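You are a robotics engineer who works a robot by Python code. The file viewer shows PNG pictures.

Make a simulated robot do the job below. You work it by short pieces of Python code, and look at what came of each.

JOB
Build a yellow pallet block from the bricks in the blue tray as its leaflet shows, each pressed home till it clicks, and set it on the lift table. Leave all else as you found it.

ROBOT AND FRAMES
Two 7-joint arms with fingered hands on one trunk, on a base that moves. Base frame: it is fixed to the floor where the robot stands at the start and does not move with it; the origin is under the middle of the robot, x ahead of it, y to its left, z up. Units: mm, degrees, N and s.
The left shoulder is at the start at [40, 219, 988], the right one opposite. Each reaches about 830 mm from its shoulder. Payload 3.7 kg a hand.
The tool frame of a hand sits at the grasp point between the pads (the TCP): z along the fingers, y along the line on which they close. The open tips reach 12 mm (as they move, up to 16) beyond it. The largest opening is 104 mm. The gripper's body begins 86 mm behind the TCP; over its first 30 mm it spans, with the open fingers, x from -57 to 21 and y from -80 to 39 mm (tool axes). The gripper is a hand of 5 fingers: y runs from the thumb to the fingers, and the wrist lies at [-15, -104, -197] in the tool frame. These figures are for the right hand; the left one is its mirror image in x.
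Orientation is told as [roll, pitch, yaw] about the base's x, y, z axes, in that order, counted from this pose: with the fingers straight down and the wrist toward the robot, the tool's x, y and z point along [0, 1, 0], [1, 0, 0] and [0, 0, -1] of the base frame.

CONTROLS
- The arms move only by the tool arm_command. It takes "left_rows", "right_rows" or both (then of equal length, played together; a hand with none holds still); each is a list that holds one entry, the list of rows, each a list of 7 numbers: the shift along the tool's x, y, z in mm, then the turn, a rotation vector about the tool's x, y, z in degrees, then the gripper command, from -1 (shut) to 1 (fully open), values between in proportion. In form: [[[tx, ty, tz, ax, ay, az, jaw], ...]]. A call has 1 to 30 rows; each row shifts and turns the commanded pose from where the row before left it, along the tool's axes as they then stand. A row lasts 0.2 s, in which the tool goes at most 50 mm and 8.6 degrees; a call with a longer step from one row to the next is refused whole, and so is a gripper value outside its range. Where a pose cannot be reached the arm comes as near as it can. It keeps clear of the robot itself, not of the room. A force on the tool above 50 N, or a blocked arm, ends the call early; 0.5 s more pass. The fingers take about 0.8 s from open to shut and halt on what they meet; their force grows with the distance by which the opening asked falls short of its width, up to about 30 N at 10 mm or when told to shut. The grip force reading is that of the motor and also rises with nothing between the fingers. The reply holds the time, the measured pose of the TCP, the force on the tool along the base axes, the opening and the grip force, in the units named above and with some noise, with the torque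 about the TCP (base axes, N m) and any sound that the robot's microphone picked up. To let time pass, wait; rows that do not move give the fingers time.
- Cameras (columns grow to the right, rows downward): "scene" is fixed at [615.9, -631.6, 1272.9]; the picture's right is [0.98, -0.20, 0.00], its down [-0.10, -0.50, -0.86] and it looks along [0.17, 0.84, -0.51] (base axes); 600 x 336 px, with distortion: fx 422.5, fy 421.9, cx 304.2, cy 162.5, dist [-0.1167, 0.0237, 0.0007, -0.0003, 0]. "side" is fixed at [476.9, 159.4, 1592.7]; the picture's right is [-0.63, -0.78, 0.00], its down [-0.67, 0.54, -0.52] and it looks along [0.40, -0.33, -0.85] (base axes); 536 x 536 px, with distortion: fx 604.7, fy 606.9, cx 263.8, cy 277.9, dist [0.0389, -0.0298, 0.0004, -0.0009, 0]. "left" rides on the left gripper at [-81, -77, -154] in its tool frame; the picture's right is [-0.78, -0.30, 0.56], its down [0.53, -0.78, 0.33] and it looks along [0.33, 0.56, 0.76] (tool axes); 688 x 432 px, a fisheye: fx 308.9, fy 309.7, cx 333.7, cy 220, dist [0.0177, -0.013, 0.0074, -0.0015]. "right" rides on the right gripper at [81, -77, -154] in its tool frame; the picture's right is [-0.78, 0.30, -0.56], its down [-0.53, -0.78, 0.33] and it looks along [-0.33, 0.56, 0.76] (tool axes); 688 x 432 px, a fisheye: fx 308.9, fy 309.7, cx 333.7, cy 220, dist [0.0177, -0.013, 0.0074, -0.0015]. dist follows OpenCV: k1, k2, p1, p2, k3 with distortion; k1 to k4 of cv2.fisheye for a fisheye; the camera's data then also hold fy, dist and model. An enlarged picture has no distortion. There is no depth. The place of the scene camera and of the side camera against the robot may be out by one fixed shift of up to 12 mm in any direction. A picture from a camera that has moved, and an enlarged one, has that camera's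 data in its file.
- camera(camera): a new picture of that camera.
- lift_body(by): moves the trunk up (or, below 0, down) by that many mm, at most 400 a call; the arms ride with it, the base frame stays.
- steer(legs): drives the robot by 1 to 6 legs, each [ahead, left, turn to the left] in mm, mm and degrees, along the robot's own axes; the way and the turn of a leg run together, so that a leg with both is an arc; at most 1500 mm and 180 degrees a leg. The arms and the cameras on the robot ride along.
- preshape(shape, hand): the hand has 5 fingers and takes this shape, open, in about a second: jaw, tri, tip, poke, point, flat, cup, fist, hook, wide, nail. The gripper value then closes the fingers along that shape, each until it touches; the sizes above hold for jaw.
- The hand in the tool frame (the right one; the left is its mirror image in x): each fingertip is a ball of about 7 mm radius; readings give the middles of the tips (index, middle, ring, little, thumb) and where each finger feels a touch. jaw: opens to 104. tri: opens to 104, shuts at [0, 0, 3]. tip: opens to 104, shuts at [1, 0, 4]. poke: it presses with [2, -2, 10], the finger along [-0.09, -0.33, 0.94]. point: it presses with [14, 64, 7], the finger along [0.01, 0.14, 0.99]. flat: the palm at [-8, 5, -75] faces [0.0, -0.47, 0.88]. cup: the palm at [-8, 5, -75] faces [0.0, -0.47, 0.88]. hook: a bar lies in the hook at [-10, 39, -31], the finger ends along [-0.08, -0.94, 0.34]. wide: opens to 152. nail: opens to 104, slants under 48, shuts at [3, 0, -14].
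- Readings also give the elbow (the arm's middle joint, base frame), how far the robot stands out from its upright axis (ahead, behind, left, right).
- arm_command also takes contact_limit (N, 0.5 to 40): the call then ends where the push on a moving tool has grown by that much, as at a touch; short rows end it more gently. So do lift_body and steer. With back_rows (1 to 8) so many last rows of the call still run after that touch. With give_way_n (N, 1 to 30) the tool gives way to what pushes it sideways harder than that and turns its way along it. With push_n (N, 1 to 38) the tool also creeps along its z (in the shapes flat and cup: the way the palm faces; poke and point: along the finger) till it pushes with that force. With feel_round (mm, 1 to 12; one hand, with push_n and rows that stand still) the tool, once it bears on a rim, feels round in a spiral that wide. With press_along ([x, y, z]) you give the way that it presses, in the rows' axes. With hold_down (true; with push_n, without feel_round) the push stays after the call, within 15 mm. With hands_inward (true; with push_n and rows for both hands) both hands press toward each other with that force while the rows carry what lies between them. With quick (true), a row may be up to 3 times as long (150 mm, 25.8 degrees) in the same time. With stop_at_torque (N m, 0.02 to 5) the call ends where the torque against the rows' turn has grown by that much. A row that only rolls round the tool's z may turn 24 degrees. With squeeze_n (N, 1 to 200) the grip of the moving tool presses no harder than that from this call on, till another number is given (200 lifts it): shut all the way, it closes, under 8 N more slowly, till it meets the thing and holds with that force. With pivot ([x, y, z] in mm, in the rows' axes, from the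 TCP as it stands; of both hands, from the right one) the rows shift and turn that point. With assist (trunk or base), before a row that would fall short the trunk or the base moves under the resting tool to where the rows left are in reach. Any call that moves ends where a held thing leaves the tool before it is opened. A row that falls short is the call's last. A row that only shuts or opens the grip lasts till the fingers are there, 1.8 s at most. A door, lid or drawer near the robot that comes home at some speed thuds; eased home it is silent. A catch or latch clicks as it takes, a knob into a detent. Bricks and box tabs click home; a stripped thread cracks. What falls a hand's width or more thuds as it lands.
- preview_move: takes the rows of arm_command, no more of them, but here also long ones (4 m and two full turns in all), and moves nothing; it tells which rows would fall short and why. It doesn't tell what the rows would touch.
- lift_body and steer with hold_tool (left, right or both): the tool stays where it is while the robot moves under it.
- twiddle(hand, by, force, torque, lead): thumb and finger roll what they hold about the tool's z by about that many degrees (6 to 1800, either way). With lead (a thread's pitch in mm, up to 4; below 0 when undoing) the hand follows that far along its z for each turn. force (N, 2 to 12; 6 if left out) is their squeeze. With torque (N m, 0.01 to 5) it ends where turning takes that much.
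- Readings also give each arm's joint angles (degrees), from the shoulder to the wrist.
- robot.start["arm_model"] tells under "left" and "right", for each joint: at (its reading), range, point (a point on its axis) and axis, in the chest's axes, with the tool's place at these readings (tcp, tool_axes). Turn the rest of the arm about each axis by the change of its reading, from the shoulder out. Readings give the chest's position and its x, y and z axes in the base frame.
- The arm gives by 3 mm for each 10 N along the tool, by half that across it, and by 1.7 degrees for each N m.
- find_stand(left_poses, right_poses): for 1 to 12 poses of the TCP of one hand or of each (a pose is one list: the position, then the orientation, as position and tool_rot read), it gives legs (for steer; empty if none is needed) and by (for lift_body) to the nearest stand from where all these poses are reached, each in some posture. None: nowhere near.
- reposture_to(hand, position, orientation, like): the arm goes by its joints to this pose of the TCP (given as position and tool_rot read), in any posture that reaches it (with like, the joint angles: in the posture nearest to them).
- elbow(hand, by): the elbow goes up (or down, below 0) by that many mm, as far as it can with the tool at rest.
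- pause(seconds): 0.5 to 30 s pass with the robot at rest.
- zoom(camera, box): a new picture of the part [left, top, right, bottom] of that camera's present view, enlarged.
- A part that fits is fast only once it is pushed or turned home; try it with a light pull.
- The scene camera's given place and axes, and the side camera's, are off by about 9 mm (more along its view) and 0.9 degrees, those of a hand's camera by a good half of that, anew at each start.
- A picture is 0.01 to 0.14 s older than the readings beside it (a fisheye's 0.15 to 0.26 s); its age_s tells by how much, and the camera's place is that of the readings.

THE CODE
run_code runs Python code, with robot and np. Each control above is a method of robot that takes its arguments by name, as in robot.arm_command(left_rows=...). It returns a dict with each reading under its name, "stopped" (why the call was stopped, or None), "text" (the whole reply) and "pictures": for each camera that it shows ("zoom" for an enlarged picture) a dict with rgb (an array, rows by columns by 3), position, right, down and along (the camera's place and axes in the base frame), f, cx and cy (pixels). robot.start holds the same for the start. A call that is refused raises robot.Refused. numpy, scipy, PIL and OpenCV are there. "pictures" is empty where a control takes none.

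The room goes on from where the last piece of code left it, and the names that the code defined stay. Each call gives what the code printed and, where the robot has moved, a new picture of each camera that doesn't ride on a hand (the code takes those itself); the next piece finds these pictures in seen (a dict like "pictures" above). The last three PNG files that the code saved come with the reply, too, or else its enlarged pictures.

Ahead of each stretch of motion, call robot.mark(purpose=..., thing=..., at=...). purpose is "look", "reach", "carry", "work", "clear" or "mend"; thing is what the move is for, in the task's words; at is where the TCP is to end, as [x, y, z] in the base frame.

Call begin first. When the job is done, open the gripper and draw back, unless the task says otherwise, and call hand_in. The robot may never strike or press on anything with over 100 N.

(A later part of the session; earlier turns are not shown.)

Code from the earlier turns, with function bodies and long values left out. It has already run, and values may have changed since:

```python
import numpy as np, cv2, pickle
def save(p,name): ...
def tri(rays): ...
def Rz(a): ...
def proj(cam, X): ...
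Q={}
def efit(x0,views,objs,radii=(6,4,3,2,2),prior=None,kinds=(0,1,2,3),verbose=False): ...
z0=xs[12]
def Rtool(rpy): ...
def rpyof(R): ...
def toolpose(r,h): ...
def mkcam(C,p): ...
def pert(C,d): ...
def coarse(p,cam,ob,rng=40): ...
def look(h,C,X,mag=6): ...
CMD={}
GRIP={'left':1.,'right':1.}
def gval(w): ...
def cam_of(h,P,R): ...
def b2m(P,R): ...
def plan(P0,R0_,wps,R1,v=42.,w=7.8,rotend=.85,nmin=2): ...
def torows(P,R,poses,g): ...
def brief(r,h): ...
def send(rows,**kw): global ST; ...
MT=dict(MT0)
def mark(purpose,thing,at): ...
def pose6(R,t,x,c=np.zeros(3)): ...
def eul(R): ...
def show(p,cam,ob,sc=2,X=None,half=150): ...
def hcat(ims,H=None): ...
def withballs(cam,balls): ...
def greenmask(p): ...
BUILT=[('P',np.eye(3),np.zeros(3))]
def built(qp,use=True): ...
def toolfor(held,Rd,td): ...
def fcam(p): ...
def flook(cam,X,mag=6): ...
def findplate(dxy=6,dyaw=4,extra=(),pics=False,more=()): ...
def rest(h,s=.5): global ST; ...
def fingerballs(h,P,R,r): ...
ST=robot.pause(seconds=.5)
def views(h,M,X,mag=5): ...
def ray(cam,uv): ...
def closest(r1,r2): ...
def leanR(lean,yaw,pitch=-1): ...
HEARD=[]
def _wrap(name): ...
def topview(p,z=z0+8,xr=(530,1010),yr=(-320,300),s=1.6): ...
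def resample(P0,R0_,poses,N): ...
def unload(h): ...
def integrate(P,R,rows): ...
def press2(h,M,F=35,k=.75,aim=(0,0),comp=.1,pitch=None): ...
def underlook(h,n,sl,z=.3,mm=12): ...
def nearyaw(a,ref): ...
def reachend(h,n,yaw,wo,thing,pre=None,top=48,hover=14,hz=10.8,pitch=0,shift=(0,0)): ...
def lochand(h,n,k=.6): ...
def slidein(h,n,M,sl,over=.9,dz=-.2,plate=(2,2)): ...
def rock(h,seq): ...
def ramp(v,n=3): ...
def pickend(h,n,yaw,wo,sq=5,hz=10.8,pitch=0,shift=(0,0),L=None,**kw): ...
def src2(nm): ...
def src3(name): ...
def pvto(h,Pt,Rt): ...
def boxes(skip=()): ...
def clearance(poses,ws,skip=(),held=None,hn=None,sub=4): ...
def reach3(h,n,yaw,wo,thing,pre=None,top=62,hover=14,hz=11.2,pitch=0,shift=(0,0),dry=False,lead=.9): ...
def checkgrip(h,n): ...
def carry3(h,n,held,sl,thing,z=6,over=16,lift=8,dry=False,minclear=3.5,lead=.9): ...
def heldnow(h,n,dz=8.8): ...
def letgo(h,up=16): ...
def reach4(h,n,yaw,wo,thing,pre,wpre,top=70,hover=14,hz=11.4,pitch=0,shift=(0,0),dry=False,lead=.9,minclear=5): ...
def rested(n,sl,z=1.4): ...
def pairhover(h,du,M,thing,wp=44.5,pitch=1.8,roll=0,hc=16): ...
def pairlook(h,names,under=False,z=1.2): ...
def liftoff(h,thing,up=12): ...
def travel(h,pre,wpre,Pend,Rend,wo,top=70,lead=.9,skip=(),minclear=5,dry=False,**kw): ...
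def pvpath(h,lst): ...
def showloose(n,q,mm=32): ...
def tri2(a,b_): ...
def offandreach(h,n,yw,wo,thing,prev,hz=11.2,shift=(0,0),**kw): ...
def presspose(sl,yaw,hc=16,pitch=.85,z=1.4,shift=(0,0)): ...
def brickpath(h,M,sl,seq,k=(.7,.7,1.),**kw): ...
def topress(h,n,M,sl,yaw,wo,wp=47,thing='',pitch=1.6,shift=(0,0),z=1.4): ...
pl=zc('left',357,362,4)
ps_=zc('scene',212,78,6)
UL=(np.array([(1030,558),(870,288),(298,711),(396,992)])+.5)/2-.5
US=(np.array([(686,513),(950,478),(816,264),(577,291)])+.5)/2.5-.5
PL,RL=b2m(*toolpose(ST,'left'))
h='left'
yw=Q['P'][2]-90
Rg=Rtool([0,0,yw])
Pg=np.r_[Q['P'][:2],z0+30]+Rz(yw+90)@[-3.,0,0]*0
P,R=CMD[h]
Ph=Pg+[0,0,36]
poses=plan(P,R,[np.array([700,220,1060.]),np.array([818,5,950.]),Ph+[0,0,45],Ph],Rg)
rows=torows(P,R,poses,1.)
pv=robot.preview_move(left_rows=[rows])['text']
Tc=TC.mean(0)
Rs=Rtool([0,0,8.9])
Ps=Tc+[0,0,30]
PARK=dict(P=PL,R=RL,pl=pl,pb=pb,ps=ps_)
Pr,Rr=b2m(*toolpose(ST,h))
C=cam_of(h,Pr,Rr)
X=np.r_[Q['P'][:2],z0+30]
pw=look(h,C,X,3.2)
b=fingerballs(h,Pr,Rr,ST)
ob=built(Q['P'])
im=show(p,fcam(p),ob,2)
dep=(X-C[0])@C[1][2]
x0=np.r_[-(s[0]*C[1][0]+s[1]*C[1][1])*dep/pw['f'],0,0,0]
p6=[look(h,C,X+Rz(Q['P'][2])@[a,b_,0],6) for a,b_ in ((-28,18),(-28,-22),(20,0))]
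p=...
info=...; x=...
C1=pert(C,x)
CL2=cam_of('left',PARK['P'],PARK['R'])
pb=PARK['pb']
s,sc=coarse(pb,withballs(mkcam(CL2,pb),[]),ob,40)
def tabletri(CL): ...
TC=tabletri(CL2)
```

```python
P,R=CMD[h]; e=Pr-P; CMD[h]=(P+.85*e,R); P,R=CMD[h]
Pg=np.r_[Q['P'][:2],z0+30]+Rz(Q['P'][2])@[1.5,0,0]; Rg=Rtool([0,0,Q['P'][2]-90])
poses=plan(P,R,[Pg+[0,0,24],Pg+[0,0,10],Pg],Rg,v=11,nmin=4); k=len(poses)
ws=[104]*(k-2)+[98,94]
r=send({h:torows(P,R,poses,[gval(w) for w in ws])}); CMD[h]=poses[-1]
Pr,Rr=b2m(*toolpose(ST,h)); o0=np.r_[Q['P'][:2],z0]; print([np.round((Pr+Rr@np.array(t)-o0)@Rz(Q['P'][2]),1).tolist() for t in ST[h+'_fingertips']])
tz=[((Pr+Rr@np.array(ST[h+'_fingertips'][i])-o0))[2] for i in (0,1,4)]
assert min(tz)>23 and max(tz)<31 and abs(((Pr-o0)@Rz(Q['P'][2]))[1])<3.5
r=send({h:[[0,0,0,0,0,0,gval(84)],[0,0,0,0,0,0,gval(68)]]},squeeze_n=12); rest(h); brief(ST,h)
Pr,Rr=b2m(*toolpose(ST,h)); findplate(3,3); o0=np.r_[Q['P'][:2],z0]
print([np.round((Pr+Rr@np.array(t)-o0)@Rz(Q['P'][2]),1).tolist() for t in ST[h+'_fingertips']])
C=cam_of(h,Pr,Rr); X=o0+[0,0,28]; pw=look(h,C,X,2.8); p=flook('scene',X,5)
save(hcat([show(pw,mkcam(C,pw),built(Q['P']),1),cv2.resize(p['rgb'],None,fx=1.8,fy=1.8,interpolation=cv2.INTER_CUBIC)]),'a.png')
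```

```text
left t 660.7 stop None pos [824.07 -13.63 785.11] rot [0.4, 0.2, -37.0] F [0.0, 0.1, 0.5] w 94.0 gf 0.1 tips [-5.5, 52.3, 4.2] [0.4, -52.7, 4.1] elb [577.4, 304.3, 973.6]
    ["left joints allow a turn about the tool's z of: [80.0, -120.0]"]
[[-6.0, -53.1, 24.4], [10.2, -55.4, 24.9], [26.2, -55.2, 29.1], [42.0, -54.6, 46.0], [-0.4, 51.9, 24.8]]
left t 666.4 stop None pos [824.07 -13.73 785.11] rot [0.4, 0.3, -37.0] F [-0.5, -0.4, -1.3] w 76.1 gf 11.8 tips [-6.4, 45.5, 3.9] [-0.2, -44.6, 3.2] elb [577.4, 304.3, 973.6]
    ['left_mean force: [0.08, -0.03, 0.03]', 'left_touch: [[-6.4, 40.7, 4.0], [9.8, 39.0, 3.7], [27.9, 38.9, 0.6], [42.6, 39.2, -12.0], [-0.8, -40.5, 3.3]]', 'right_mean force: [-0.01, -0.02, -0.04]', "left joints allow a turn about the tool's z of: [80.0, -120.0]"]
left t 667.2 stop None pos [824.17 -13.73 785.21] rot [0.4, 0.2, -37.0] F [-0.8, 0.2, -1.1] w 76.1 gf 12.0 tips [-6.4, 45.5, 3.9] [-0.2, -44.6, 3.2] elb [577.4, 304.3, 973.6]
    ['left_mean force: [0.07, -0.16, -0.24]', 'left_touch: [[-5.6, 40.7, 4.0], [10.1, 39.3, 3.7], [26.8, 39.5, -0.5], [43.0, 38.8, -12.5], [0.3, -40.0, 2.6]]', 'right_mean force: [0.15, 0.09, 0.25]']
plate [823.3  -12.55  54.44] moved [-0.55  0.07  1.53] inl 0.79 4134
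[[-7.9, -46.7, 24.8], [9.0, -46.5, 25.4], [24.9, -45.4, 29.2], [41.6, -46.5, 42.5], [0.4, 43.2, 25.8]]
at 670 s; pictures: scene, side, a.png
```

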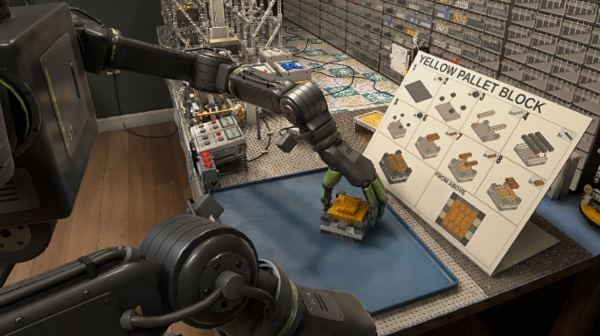

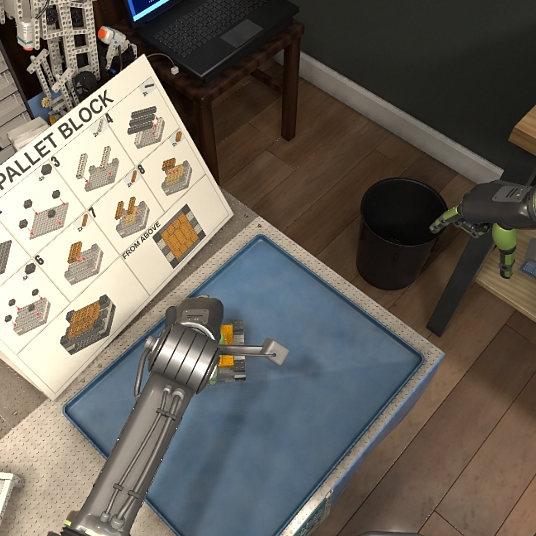

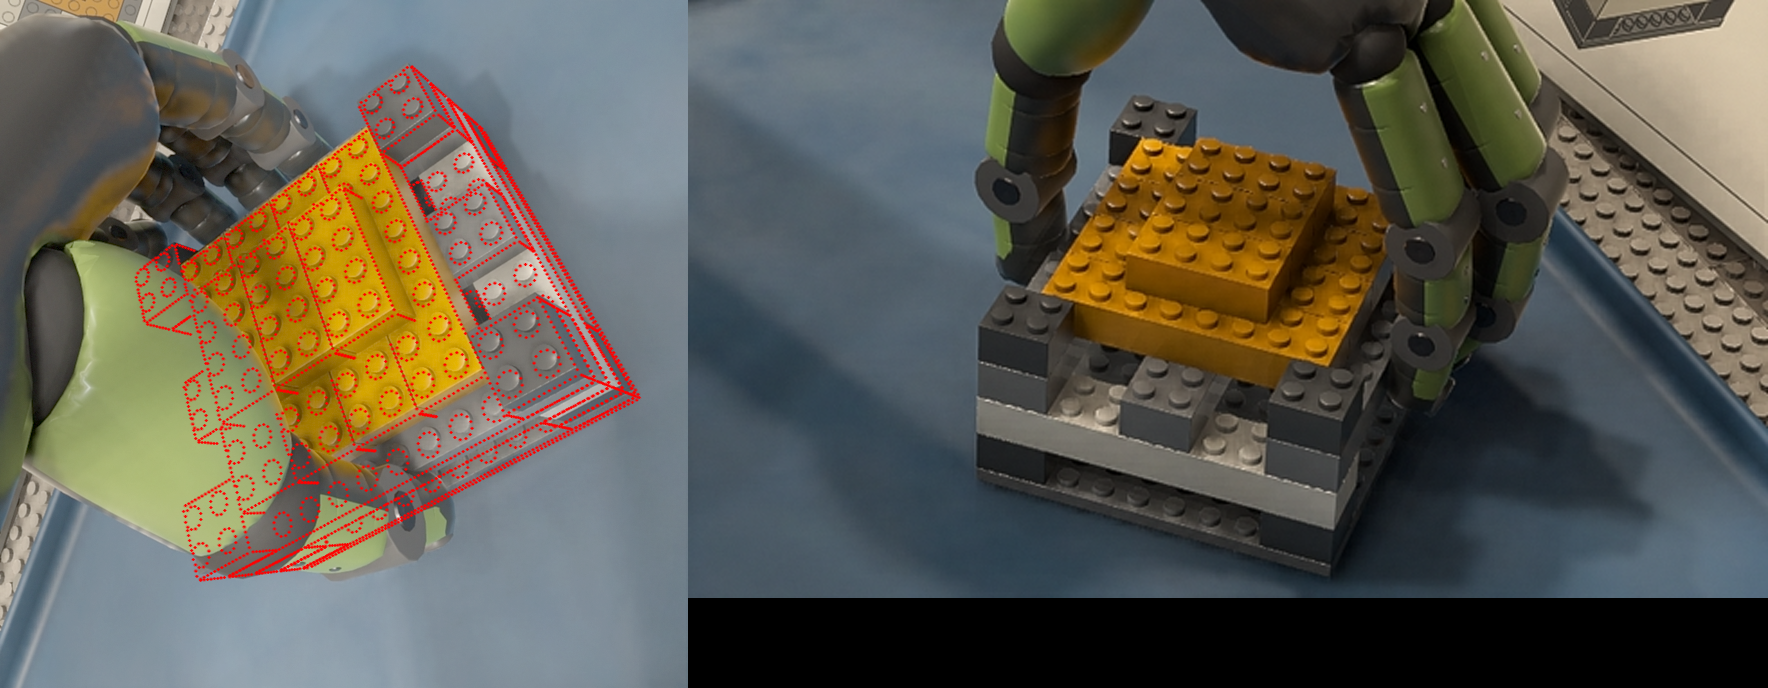

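```python
heldB=(Rr.T@Rz(Q['P'][2]),(o0-Pr)@Rr); Tc=TC.mean(0); Rtab=Rz(98.87)
Pset,Rset=toolfor(heldB,Rtab,Tc); print(Pset,rpyof(Rset)); mark('carry','yellow pallet block',Pset)
P,R=CMD[h]; poses=[(P+[0,0,z],R) for z in (2,7,16,25)]
r=send({h:torows(P,R,poses,GRIP[h])}); CMD[h]=poses[-1]; rest(h); brief(ST,h)
def blockobs(Rb,tb): return [(m,Rb@R_,tb+Rb@t_,True) for m,R_,t_ in BUILT]
def blockfit(name='a.png',extra=None):
    Pr,Rr=b2m(*toolpose(ST,h)); C=cam_of(h,Pr,Rr); Rb,tb=Rr@heldB[0],Pr+Rr@heldB[1]; X=tb+[0,0,28]
    b=fingerballs(h,Pr,Rr,ST); pw=look(h,C,X,2.8); p=flook('scene',X,6)
    for q in (pw,p): greenmask(q)
    vs=[(pw,lambda x:withballs(mkcam(C,pw),b))]
    x,info=efit(np.zeros(6),vs,lambda x,k:blockobs(*pose6(Rb,tb,x,np.array([0,0,25.]))),radii=(8,6,6,4,4,3,3,2.5),prior=lambda x:x/np.array([2,2,2,3,3,3]))
    Rb,tb=pose6(Rb,tb,x,np.array([0,0,25.])); print('block',tb,eul(Rb),'slip',x,round(info['inl'],2))
    save(hcat([show(pw,mkcam(C,pw),blockobs(Rb,tb),1),cv2.resize(show(p,fcam(p),blockobs(Rb,tb),1),None,fx=1.8,fy=1.8,interpolation=cv2.INTER_CUBIC)]),name)
    return dict(P=Pr,R=Rr,Rb=Rb,tb=tb,held=(Rr.T@Rb,(tb-Pr)@Rr),C=C,pw=pw,p=p)
B=blockfit()
```

```text
[585.2  447.32 955.33] [0.4  0.16 7.48]
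left t 672.1 stop None pos [824.45 -14.21 810.31] rot [0.4, 0.2, -37.0] F [0.0, -0.5, -0.2] w 76.3 gf 12.0 tips [-6.4, 45.5, 3.9] [-0.2, -44.6, 3.2] elb [581.9, 302.7, 986.8]
    ['left_touch: [[-6.0, 40.7, 4.4], [11.4, 40.6, 3.4], [26.8, 38.5, 0.3], [42.1, 38.6, -12.0], [-0.7, -39.6, 2.6]]', "left joints allow a turn about the tool's z of: [90.0, -130.0]"]
left t 672.8 stop None pos [824.45 -14.21 810.11] rot [0.4, 0.2, -37.0] F [0.6, 0.1, -0.6] w 77.0 gf 11.8 tips [-6.4, 45.6, 5.4] [-0.2, -44.6, 3.2] elb [581.9, 302.7, 986.8]
    ['left_mean force: [-0.07, 0.42, -0.8]', 'left_touch: [[-5.8, 40.1, 4.8], [10.8, 39.9, 4.3], [27.5, 39.3, 0.1], [42.6, 39.3, -11.0], [-0.3, -40.0, 3.5]]', 'right_mean force: [0.36, 0.07, 0.14]']
block [825.16 -13.97 780.49] [-0.31  0.74 54.4 ] slip [ 1.65 -0.6  -0.74 -0.79  0.18 -0.04] 0.82
at 674 s; pictures: scene, side, a.png
```

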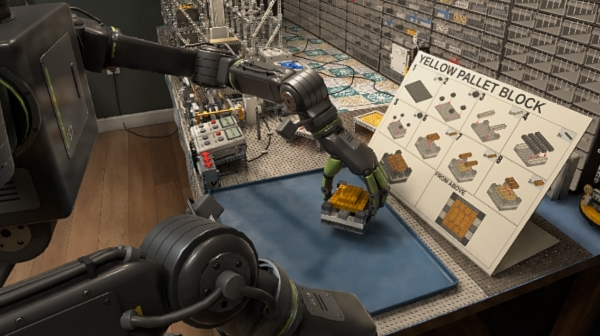

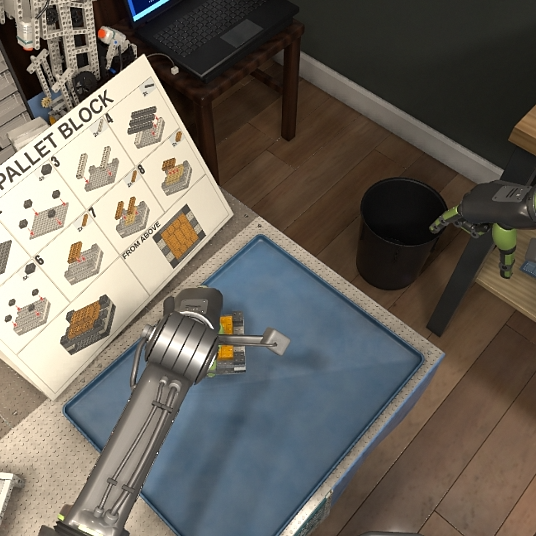

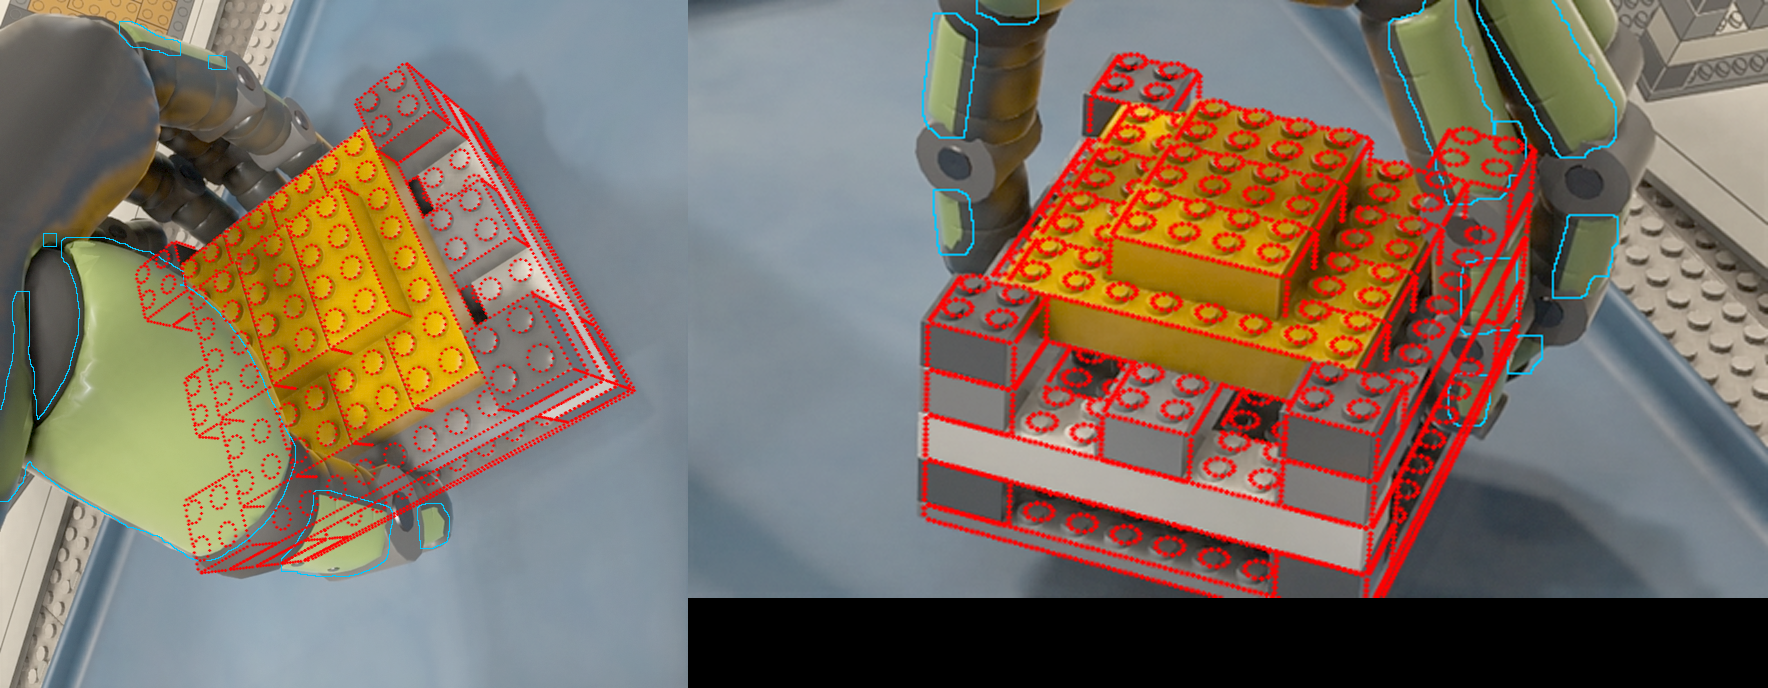

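```python
heldB=(B['held'][0],(B['held'][1]+heldB[1])/2)
Pset,Rset=toolfor(heldB,Rtab,Tc); P,R=CMD[h]; Ph=Pset+[0,0,22]
poses=plan(P,R,[P+[-5,5,150],np.array([770,110,1030.]),np.array([620,380,1035.]),Ph+[0,0,30],Ph],Rset,v=34,w=6)
print([np.round(p+r_@heldB[1]).tolist() for p,r_ in poses])
rows=torows(P,R,poses,GRIP[h]); pv=robot.preview_move(left_rows=[rows])['text']; print(len(rows),pv[:60]); assert pv.startswith('every') and len(rows)<=30
r=send({h:rows}); CMD[h]=poses[-1] if not r['stopped'] else b2m(*toolpose(r,h)); rest(h,.8); brief(ST,h)
B=blockfit()
def tableview(B,name='b.png'):
    C=B['C']; pw=look(h,C,Tc+[0,-20,10],2.6); p=flook('scene',Tc+[0,0,15],6); ims=[]
    for q,cam,s in ((pw,mkcam(C,pw),1),(p,fcam(p),2)):
        im=cv2.resize(q['rgb'],None,fx=s,fy=s,interpolation=cv2.INTER_CUBIC)
        cv2.polylines(im,[((proj(cam,TC)+.5)*s-.5).astype(np.int32)],True,(0,255,255),1); ims.append(im)
    save(hcat(ims),name); return pw,p
pw,p=tableview(B); print('block rel. table',(B['tb']-Tc)@Rtab,eul(Rtab.T@B['Rb']))
```

```text
[[824.0, -10.0, 795.0], [821.0, -5.0, 824.0], [816.0, 6.0, 855.0], [808.0, 22.0, 882.0], [797.0, 43.0, 905.0], [785.0, 68.0, 924.0], [772.0, 94.0, 939.0], [758.0, 121.0, 951.0], [743.0, 149.0, 961.0], [728.0, 177.0, 969.0], [713.0, 206.0, 975.0], [698.0, 235.0, 979.0], [683.0, 264.0, 983.0], [667.0, 293.0, 985.0], [652.0, 322.0, 985.0], [636.0, 351.0, 984.0], [620.0, 380.0, 982.0], [605.0, 408.0, 976.0], [592.0, 433.0, 967.0], [585.0, 446.0, 956.0], [584.0, 448.0, 948.0]]
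21 every row is in reach
left fingertips at the last pose, as n
left t 681.4 stop None pos [583.87 443.18 979.03] rot [1.2, 0.3, 7.3] F [0.3, -0.5, -0.5] w 76.8 gf 12.4 tips [-6.4, 45.6, 5.4] [-0.8, -45.2, 3.0] elb [186.4, 496.8, 1128.1]
    ['left_touch: [[-6.4, 39.4, 4.8], [11.2, 40.2, 4.1], [27.5, 38.7, -0.5], [42.7, 38.4, -11.1], [-1.0, -39.9, 3.2]]', "left joints allow a turn about the tool's z of: [120.0, -60.0]"]
left t 682.4 stop None pos [584.37 443.18 979.13] rot [1.2, 0.3, 7.3] F [-0.3, -1.1, -1.0] w 76.8 gf 12.5 tips [-6.4, 45.6, 5.4] [-0.8, -45.2, 3.0] elb [186.4, 496.8, 1128.1]
    ['left_mean force: [-0.04, -0.23, -0.71]', 'left_touch: [[-5.5, 40.0, 4.3], [11.3, 40.8, 3.8], [27.2, 38.6, -0.5], [43.2, 38.6, -10.9], [-0.6, -39.2, 3.0]]', 'right_mean force: [0.05, -0.19, 0.13]']
block [584.61 444.39 949.24] [ 0.06 -0.29 99.02] slip [ 1.03  0.28 -0.65  0.22  0.32  0.32] 0.82
block rel. table [-3.27 -0.35 22.79] [ 0.06 -0.29  0.15]
at 686 s; pictures: scene, side, a.png, b.png
```

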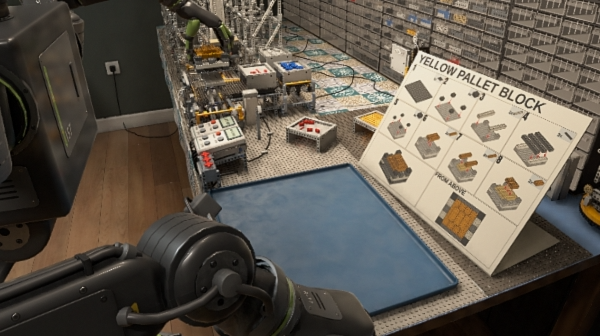

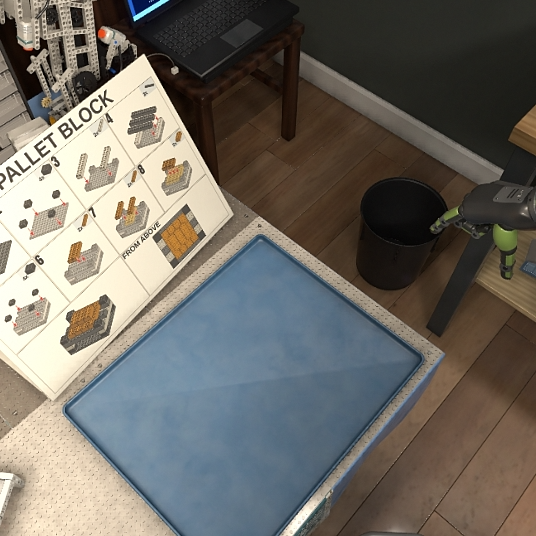

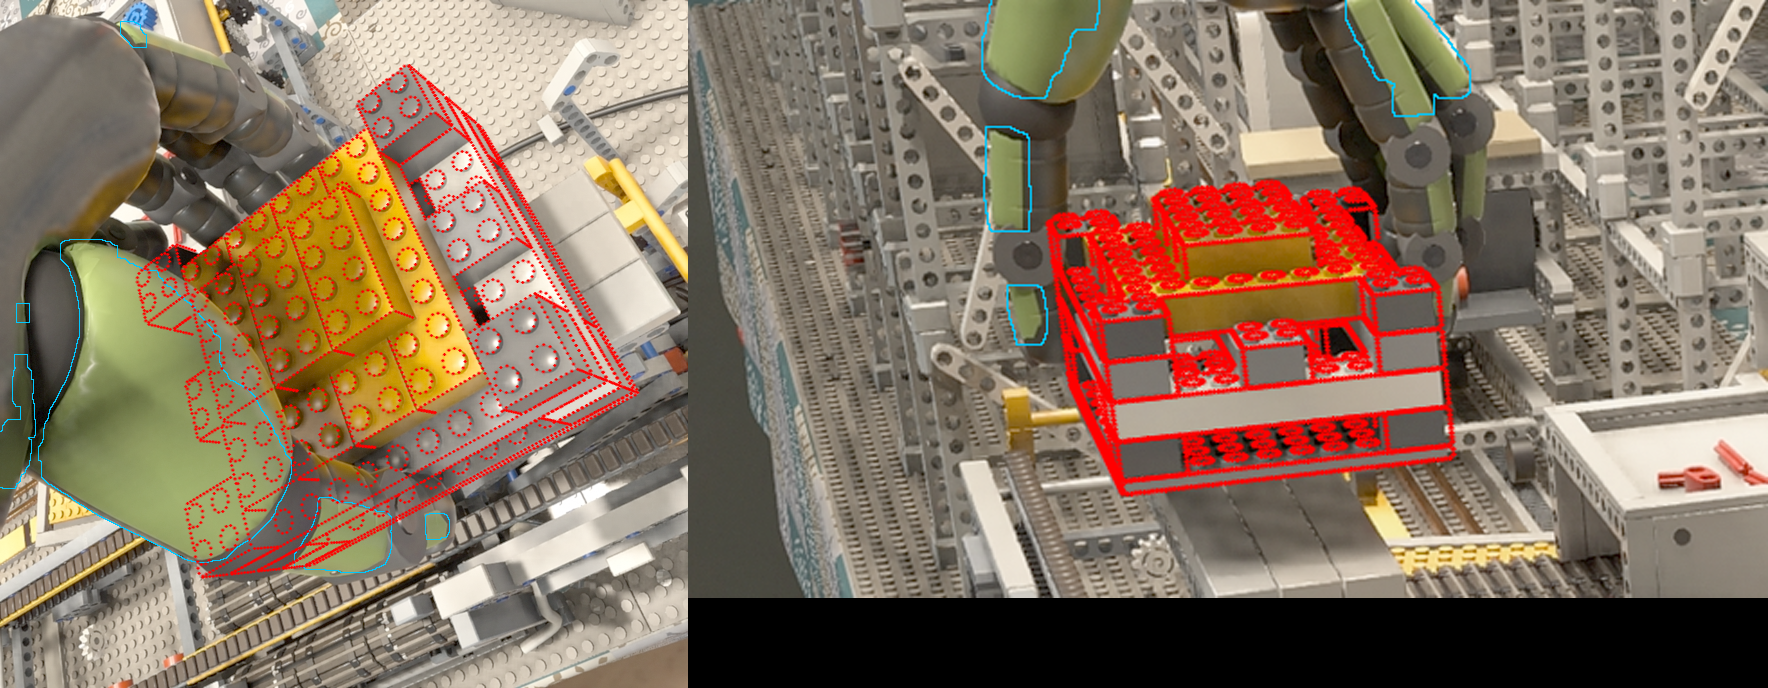

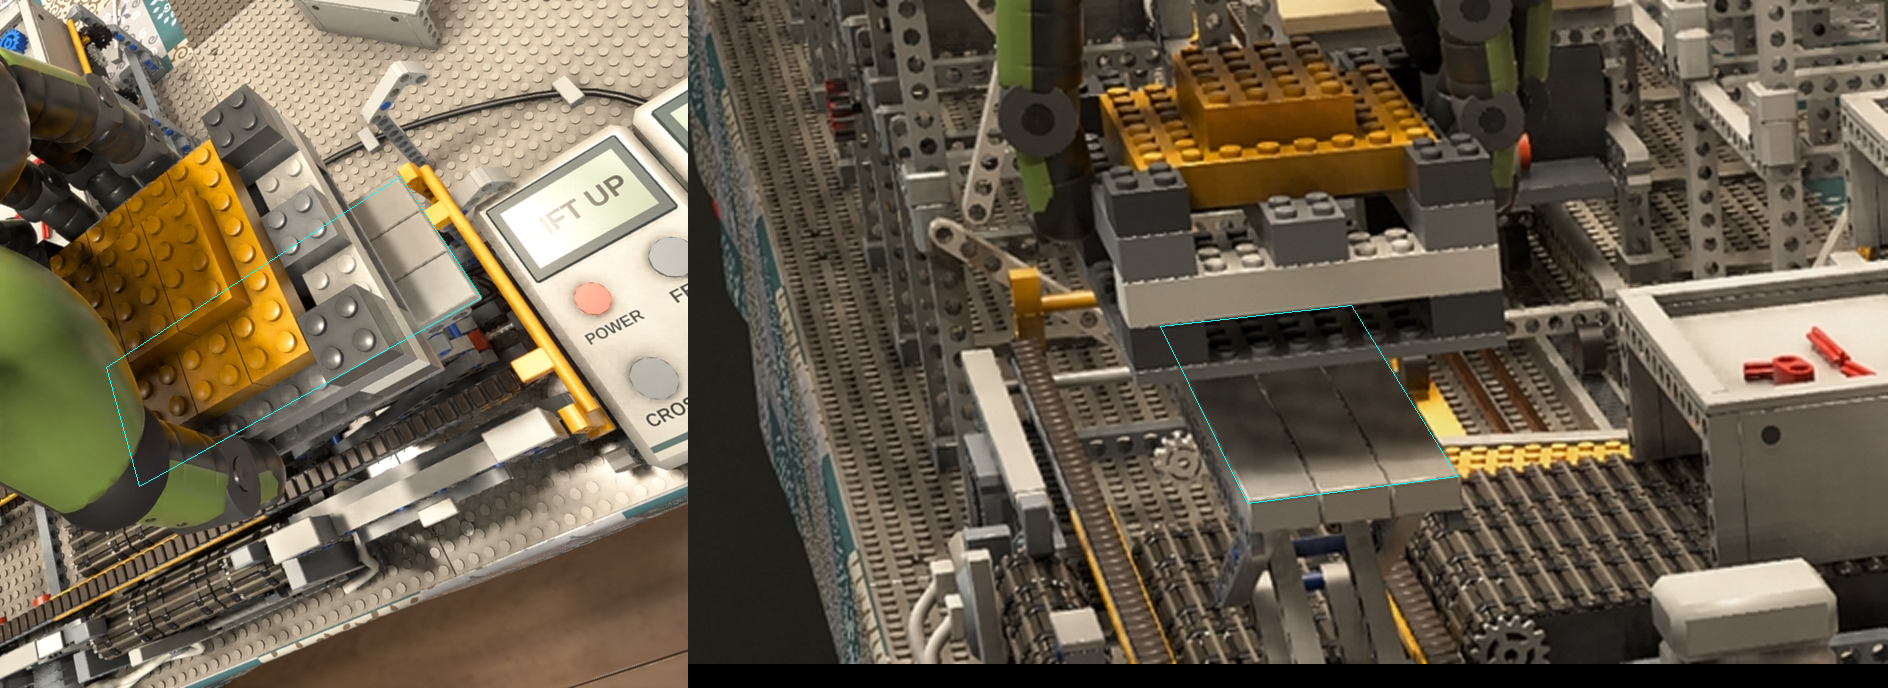

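```python
P,R=CMD[h]; d=Rtab@np.array([2.8,.3,0])
poses=[(P+d*s-[0,0,z],R) for s,z in ((.4,4),(.8,10),(1,15),(1,18.5),(1,20.5),(1,22),(1,23.2),(1,24.4),(1,25.6))]
r=send({h:torows(P,R,poses,GRIP[h])},contact_limit=2.5); CMD[h]=poses[-1] if not r['stopped'] else b2m(*toolpose(r,h)); rest(h,.8); brief(ST,h)
B=blockfit(); pw,p=tableview(B); print('block rel. table',(B['tb']-Tc)@Rtab,eul(Rtab.T@B['Rb']))
```

```text
left t 690.3 stop stopped in row 9 (left hand): the force on the tool changed by as much as was asked; the commanded pose now lies on the row's line, as far along as the tool got pos [582.49 445.06 955.63] rot [1.2, 0.3, 7.3] F [-0.5, -0.3, 1.2] w 77.8 gf 12.0 tips [-6.4, 45.6, 5.4] [-0.2, -44.9, 2.8] elb [180.4, 496.4, 1134.3]
    ['left_touch: [[-5.7, 40.3, 4.4], [11.1, 40.2, 3.5], [25.9, 38.9, 0.0], [43.0, 39.1, -10.2], [0.0, -40.1, 3.3]]', "left joints allow a turn about the tool's z of: [130.0, -60.0]", "stopped in row 9 (left hand): the force on the tool changed by as much as was asked; the commanded pose now lies on the row's line, as far along as the tool got"]
left t 691.3 stop None pos [582.49 445.16 955.63] rot [1.2, 0.3, 7.3] F [0.1, -0.9, 0.6] w 77.4 gf 12.0 tips [-6.4, 45.6, 5.4] [-0.2, -44.9, 2.8] elb [180.4, 496.4, 1134.3]
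    ['left_mean force: [-0.14, 0.05, 0.85]', 'left_touch: [[-6.3, 39.8, 5.7], [10.4, 40.1, 4.2], [26.7, 39.3, -0.9], [42.9, 39.6, -11.1], [0.0, -39.8, 2.5]]', 'right_mean force: [-0.09, 0.16, -0.36]']
block [582.93 446.27 925.93] [ 0.02  0.1  99.01] slip [ 1.19  0.34 -0.45 -0.16  0.21  0.31] 0.81
block rel. table [-1.15  1.02 -0.51] [0.02 0.1  0.14]
at 695 s; pictures: scene, side, a.png, b.png
```

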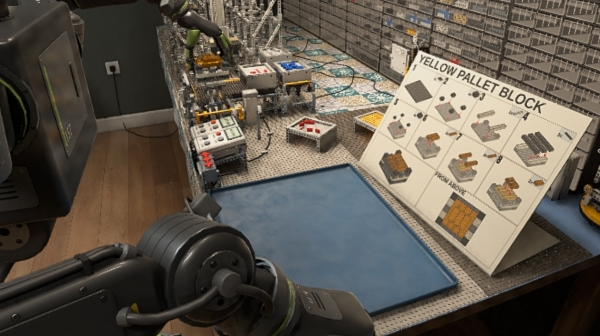

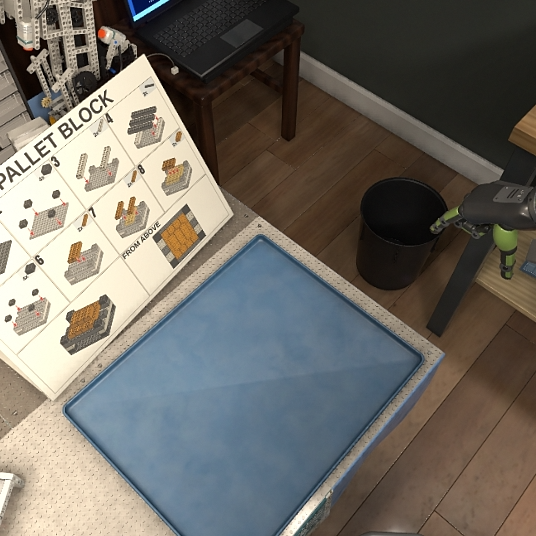

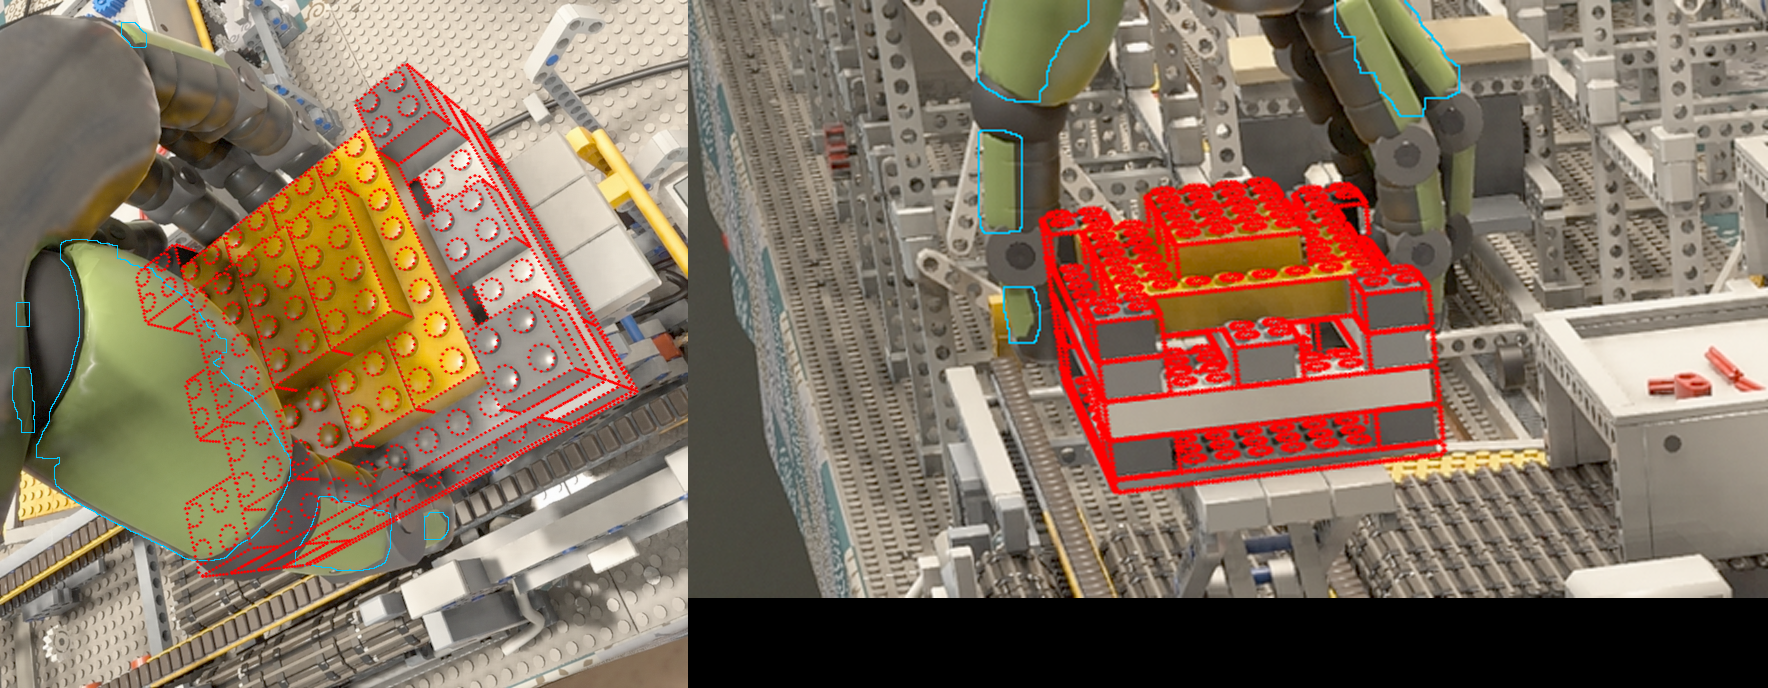

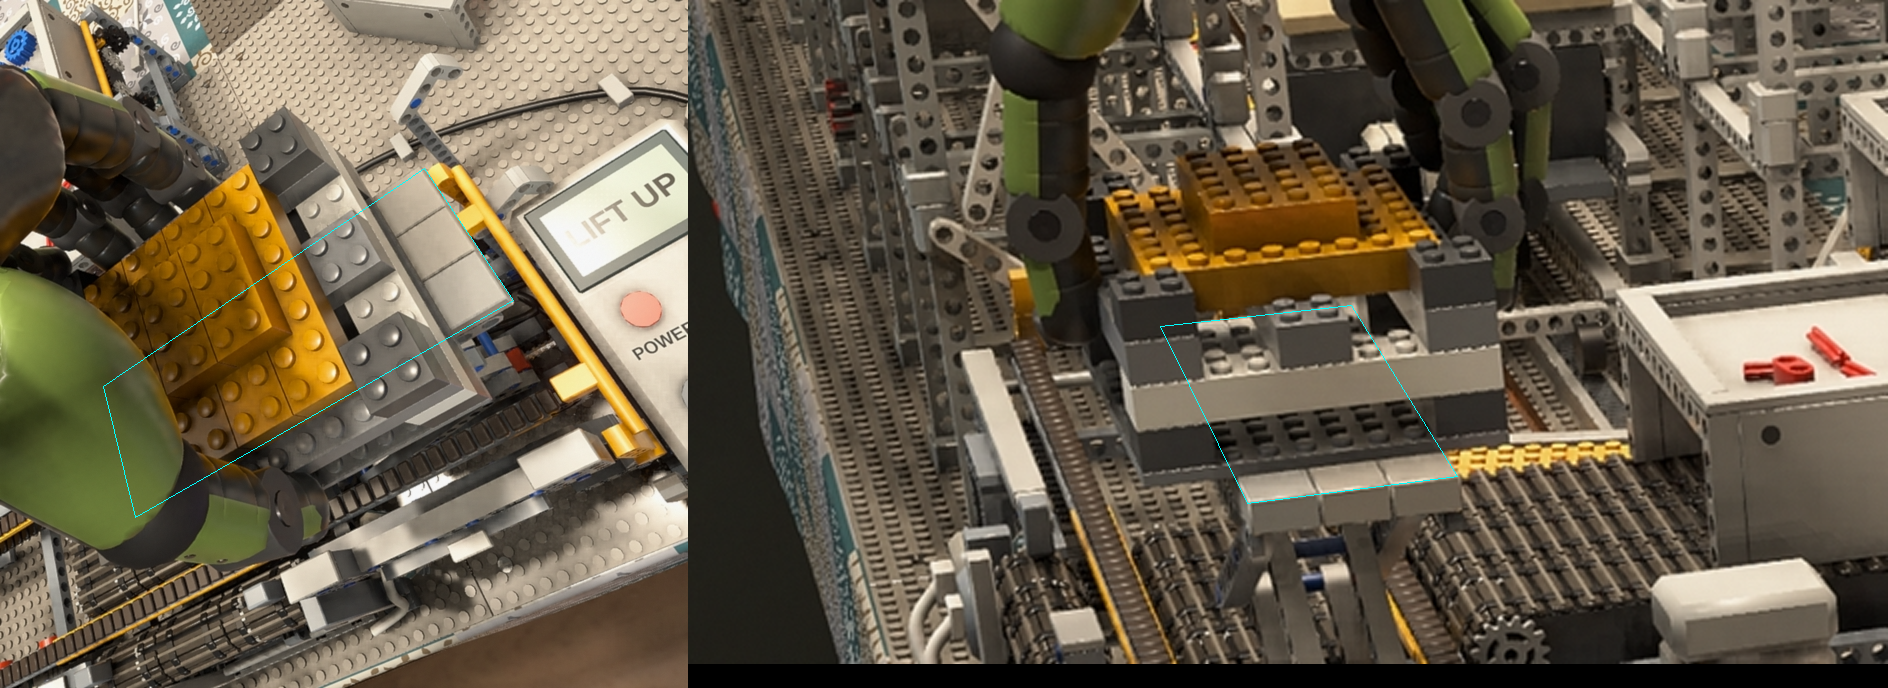

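```python
P,R=CMD[h]; Pe=np.array([590.,290.,1110.]); mark('clear','yellow pallet block',Pe)
poses=[(P,R)]*3+[(P+[0,0,6],R),(P+[0,0,22],R),(P+[0,0,46],R)]
poses+=plan(poses[-1][0],R,[P+[0,0,120],Pe+[0,40,0],Pe],Rtool([0,0,0]),v=36)
gs=[gval(80),gval(92),1.]+[1.]*(len(poses)-3)
rows=torows(P,R,poses,gs); pv=robot.preview_move(left_rows=[rows])['text']; print(len(rows),pv[:120]); assert pv.startswith('every')
r=send({h:rows}); CMD[h]=poses[-1] if not r['stopped'] else b2m(*toolpose(r,h)); rest(h,1.); brief(ST,h)
Pr,Rr=b2m(*toolpose(ST,h)); C=cam_of(h,Pr,Rr); X=Tc+[0,0,20]
pw=look(h,C,X,4); p=flook('scene',X,6)
save(hcat([pw['rgb'],cv2.resize(p['rgb'],None,fx=2,fy=2,interpolation=cv2.INTER_CUBIC)]),'a.png')
save(hcat([show(pw,mkcam(C,pw),blockobs(B['Rb'],B['tb']),1),show(p,fcam(p),blockobs(B['Rb'],B['tb']),2)]),'b.png')
```

```text
14 every row is in reach
left fingertips at the last pose, as now bent (base frame): [[625.0, 281.0, 1102.0], [625.0, 298.0
left t 700.2 stop None pos [ 591.13  289.85 1109.42] rot [0.4, 0.3, 0.3] F [0.4, 0.1, 0.7] w 101.8 gf 0.2 tips [-5.9, 58.4, 3.7] [-0.1, -58.4, 1.8] elb [384.7, 504.2, 1118.2]
    ["left joints allow a turn about the tool's z of: [170.0, -140.0]"]
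left t 701.4 stop None pos [ 591.03  289.95 1109.51] rot [0.4, 0.3, 0.3] F [-0.8, -0.1, 0.7] w 101.8 gf 0.0 tips [-5.9, 58.4, 3.7] [-0.1, -58.4, 1.8] elb [384.7, 504.2, 1118.2]
    ['left_mean force: [-0.04, -0.07, 0.0]', 'right_mean force: [-0.06, -0.01, 0.34]']
at 702 s; pictures: scene, side, a.png, b.png
```

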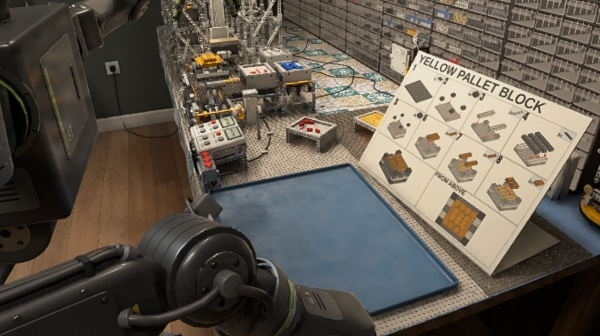

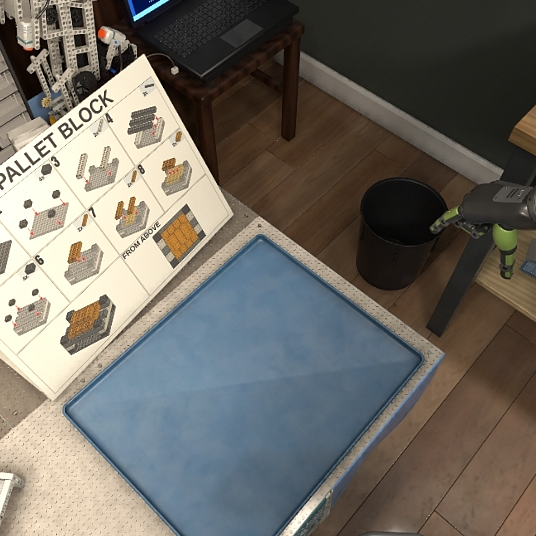

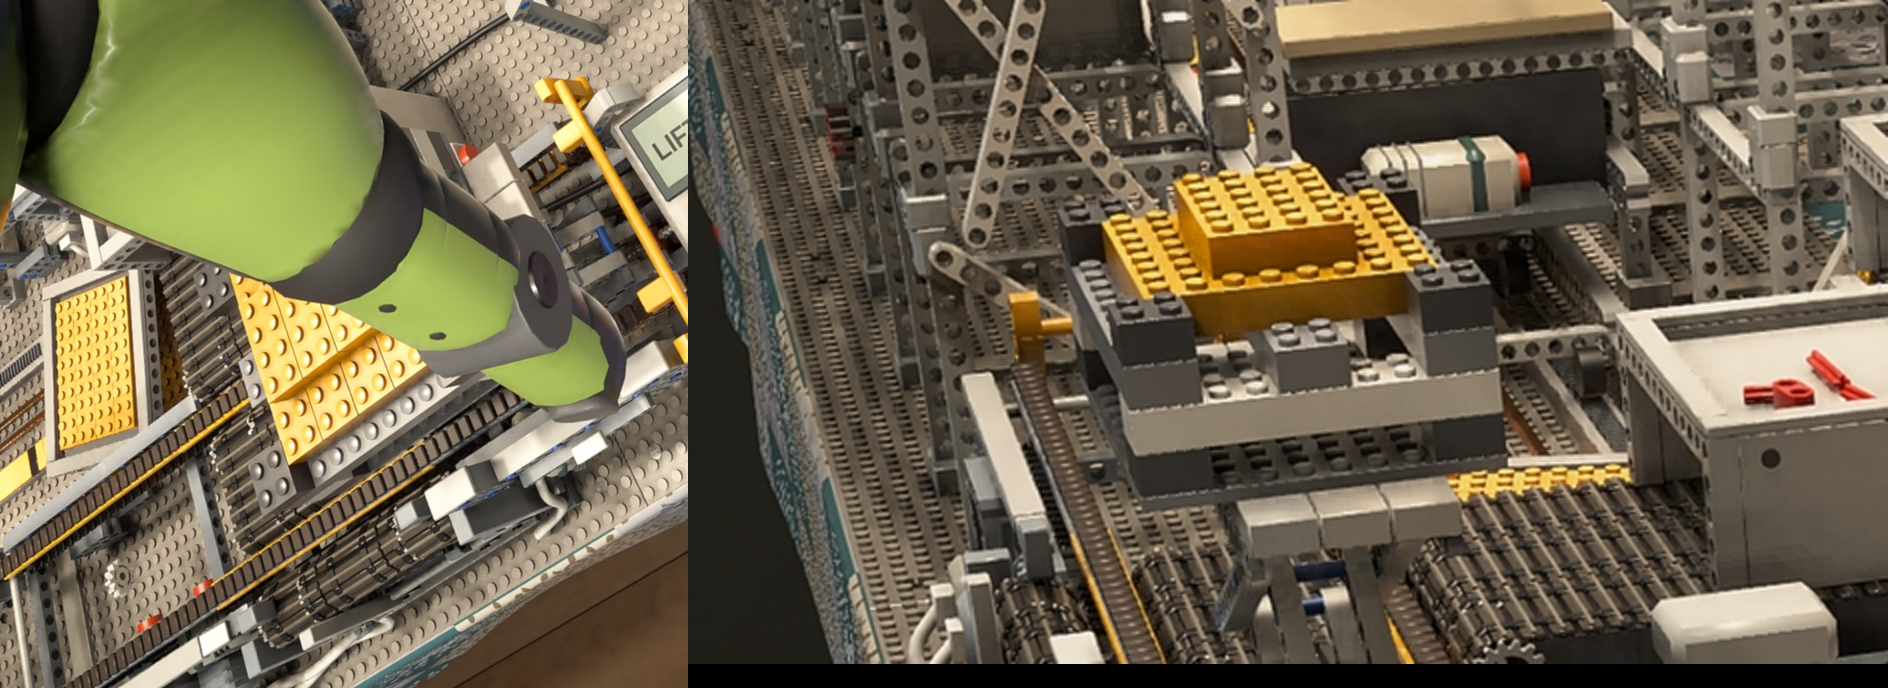

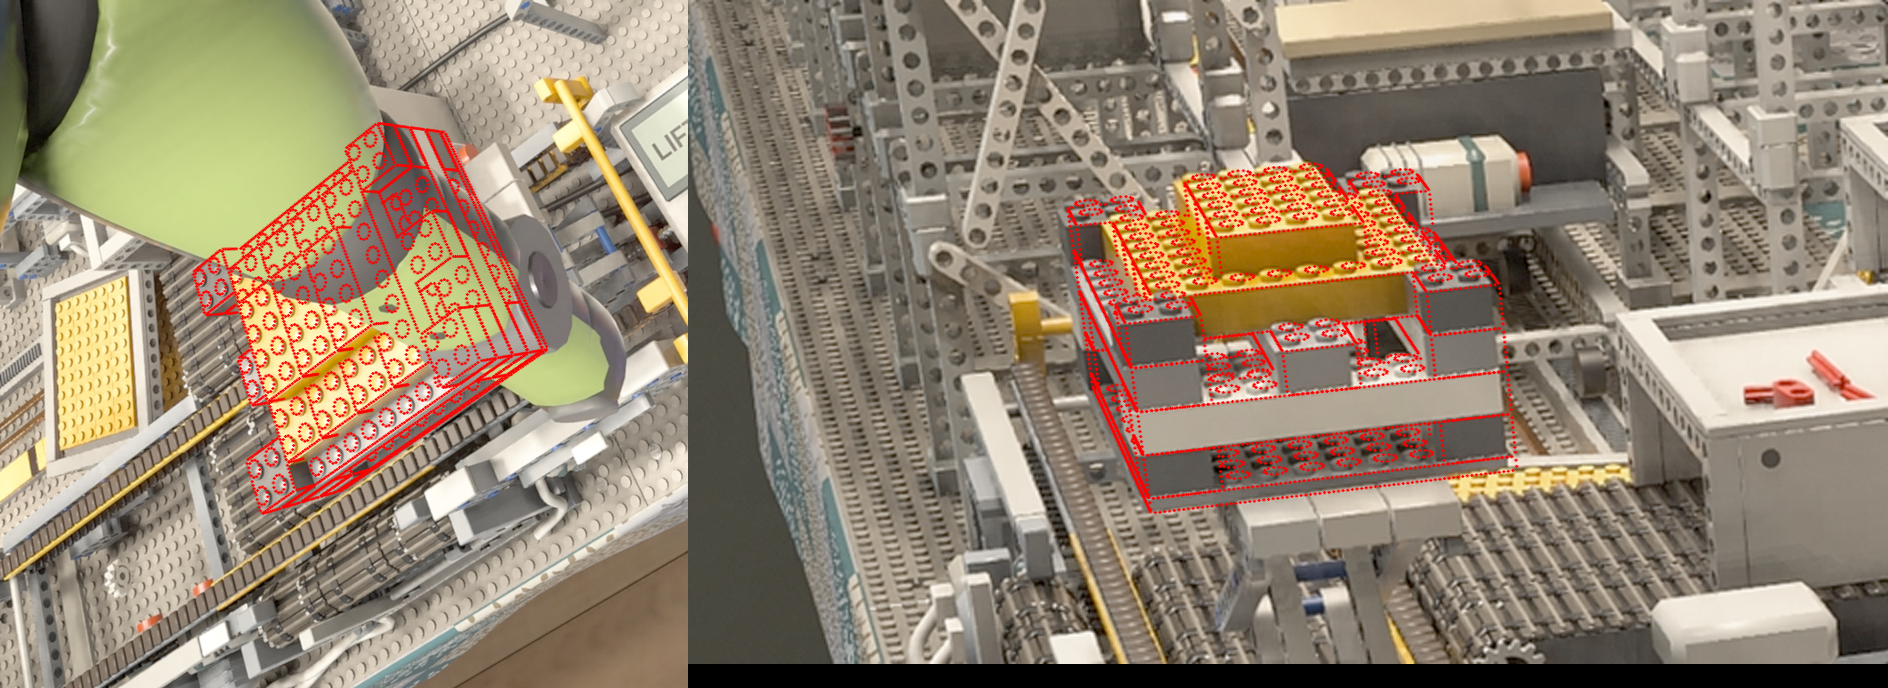

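```python
p1=flook('scene',X,6); rest(h,3.); p2=flook('scene',X,6)
g=lambda q:cv2.cvtColor(q['rgb'],cv2.COLOR_RGB2GRAY).astype(np.float32)[80:260,180:420]
print('creep px',cv2.phaseCorrelate(g(p1),g(p2)))
sc_=robot.camera(camera='scene')['pictures']['scene']['rgb']; sd_=robot.camera(camera='side')['pictures']['side']['rgb']
s0=robot.start['pictures']
save(cv2.resize(np.vstack([s0['scene']['rgb'],sc_]),None,fx=2,fy=2,interpolation=cv2.INTER_CUBIC),'a.png')
save(cv2.resize(np.hstack([s0['side']['rgb'],sd_]),None,fx=1.5,fy=1.5,interpolation=cv2.INTER_CUBIC),'b.png')
print(HEARD)
```

```text
creep px ((0.0012557622029021331, 0.005941146492716598), 0.9934677897559272)
[('arm_command', 296.7, 'heard: click'), ('arm_command', 327.4, 'heard: click'), ('arm_command', 354.3, 'heard: click'), ('arm_command', 381.2, 'heard: click'), ('arm_command', 401.9, 'heard: click'), ('arm_command', 434.0, 'heard: click, click'), ('arm_command', 479.8, 'heard: click, click'), ('arm_command', 497.9, 'heard: click'), ('arm_command', 516.3, 'heard: click'), ('arm_command', 540.9, 'heard: click'), ('arm_command', 564.0, 'heard: click'), ('arm_command', 586.8, 'heard: click'), ('arm_command', 609.4, 'heard: click'), ('arm_command', 634.2, 'heard: click')]
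at 709 s; pictures: scene, side, a.png, b.png
```

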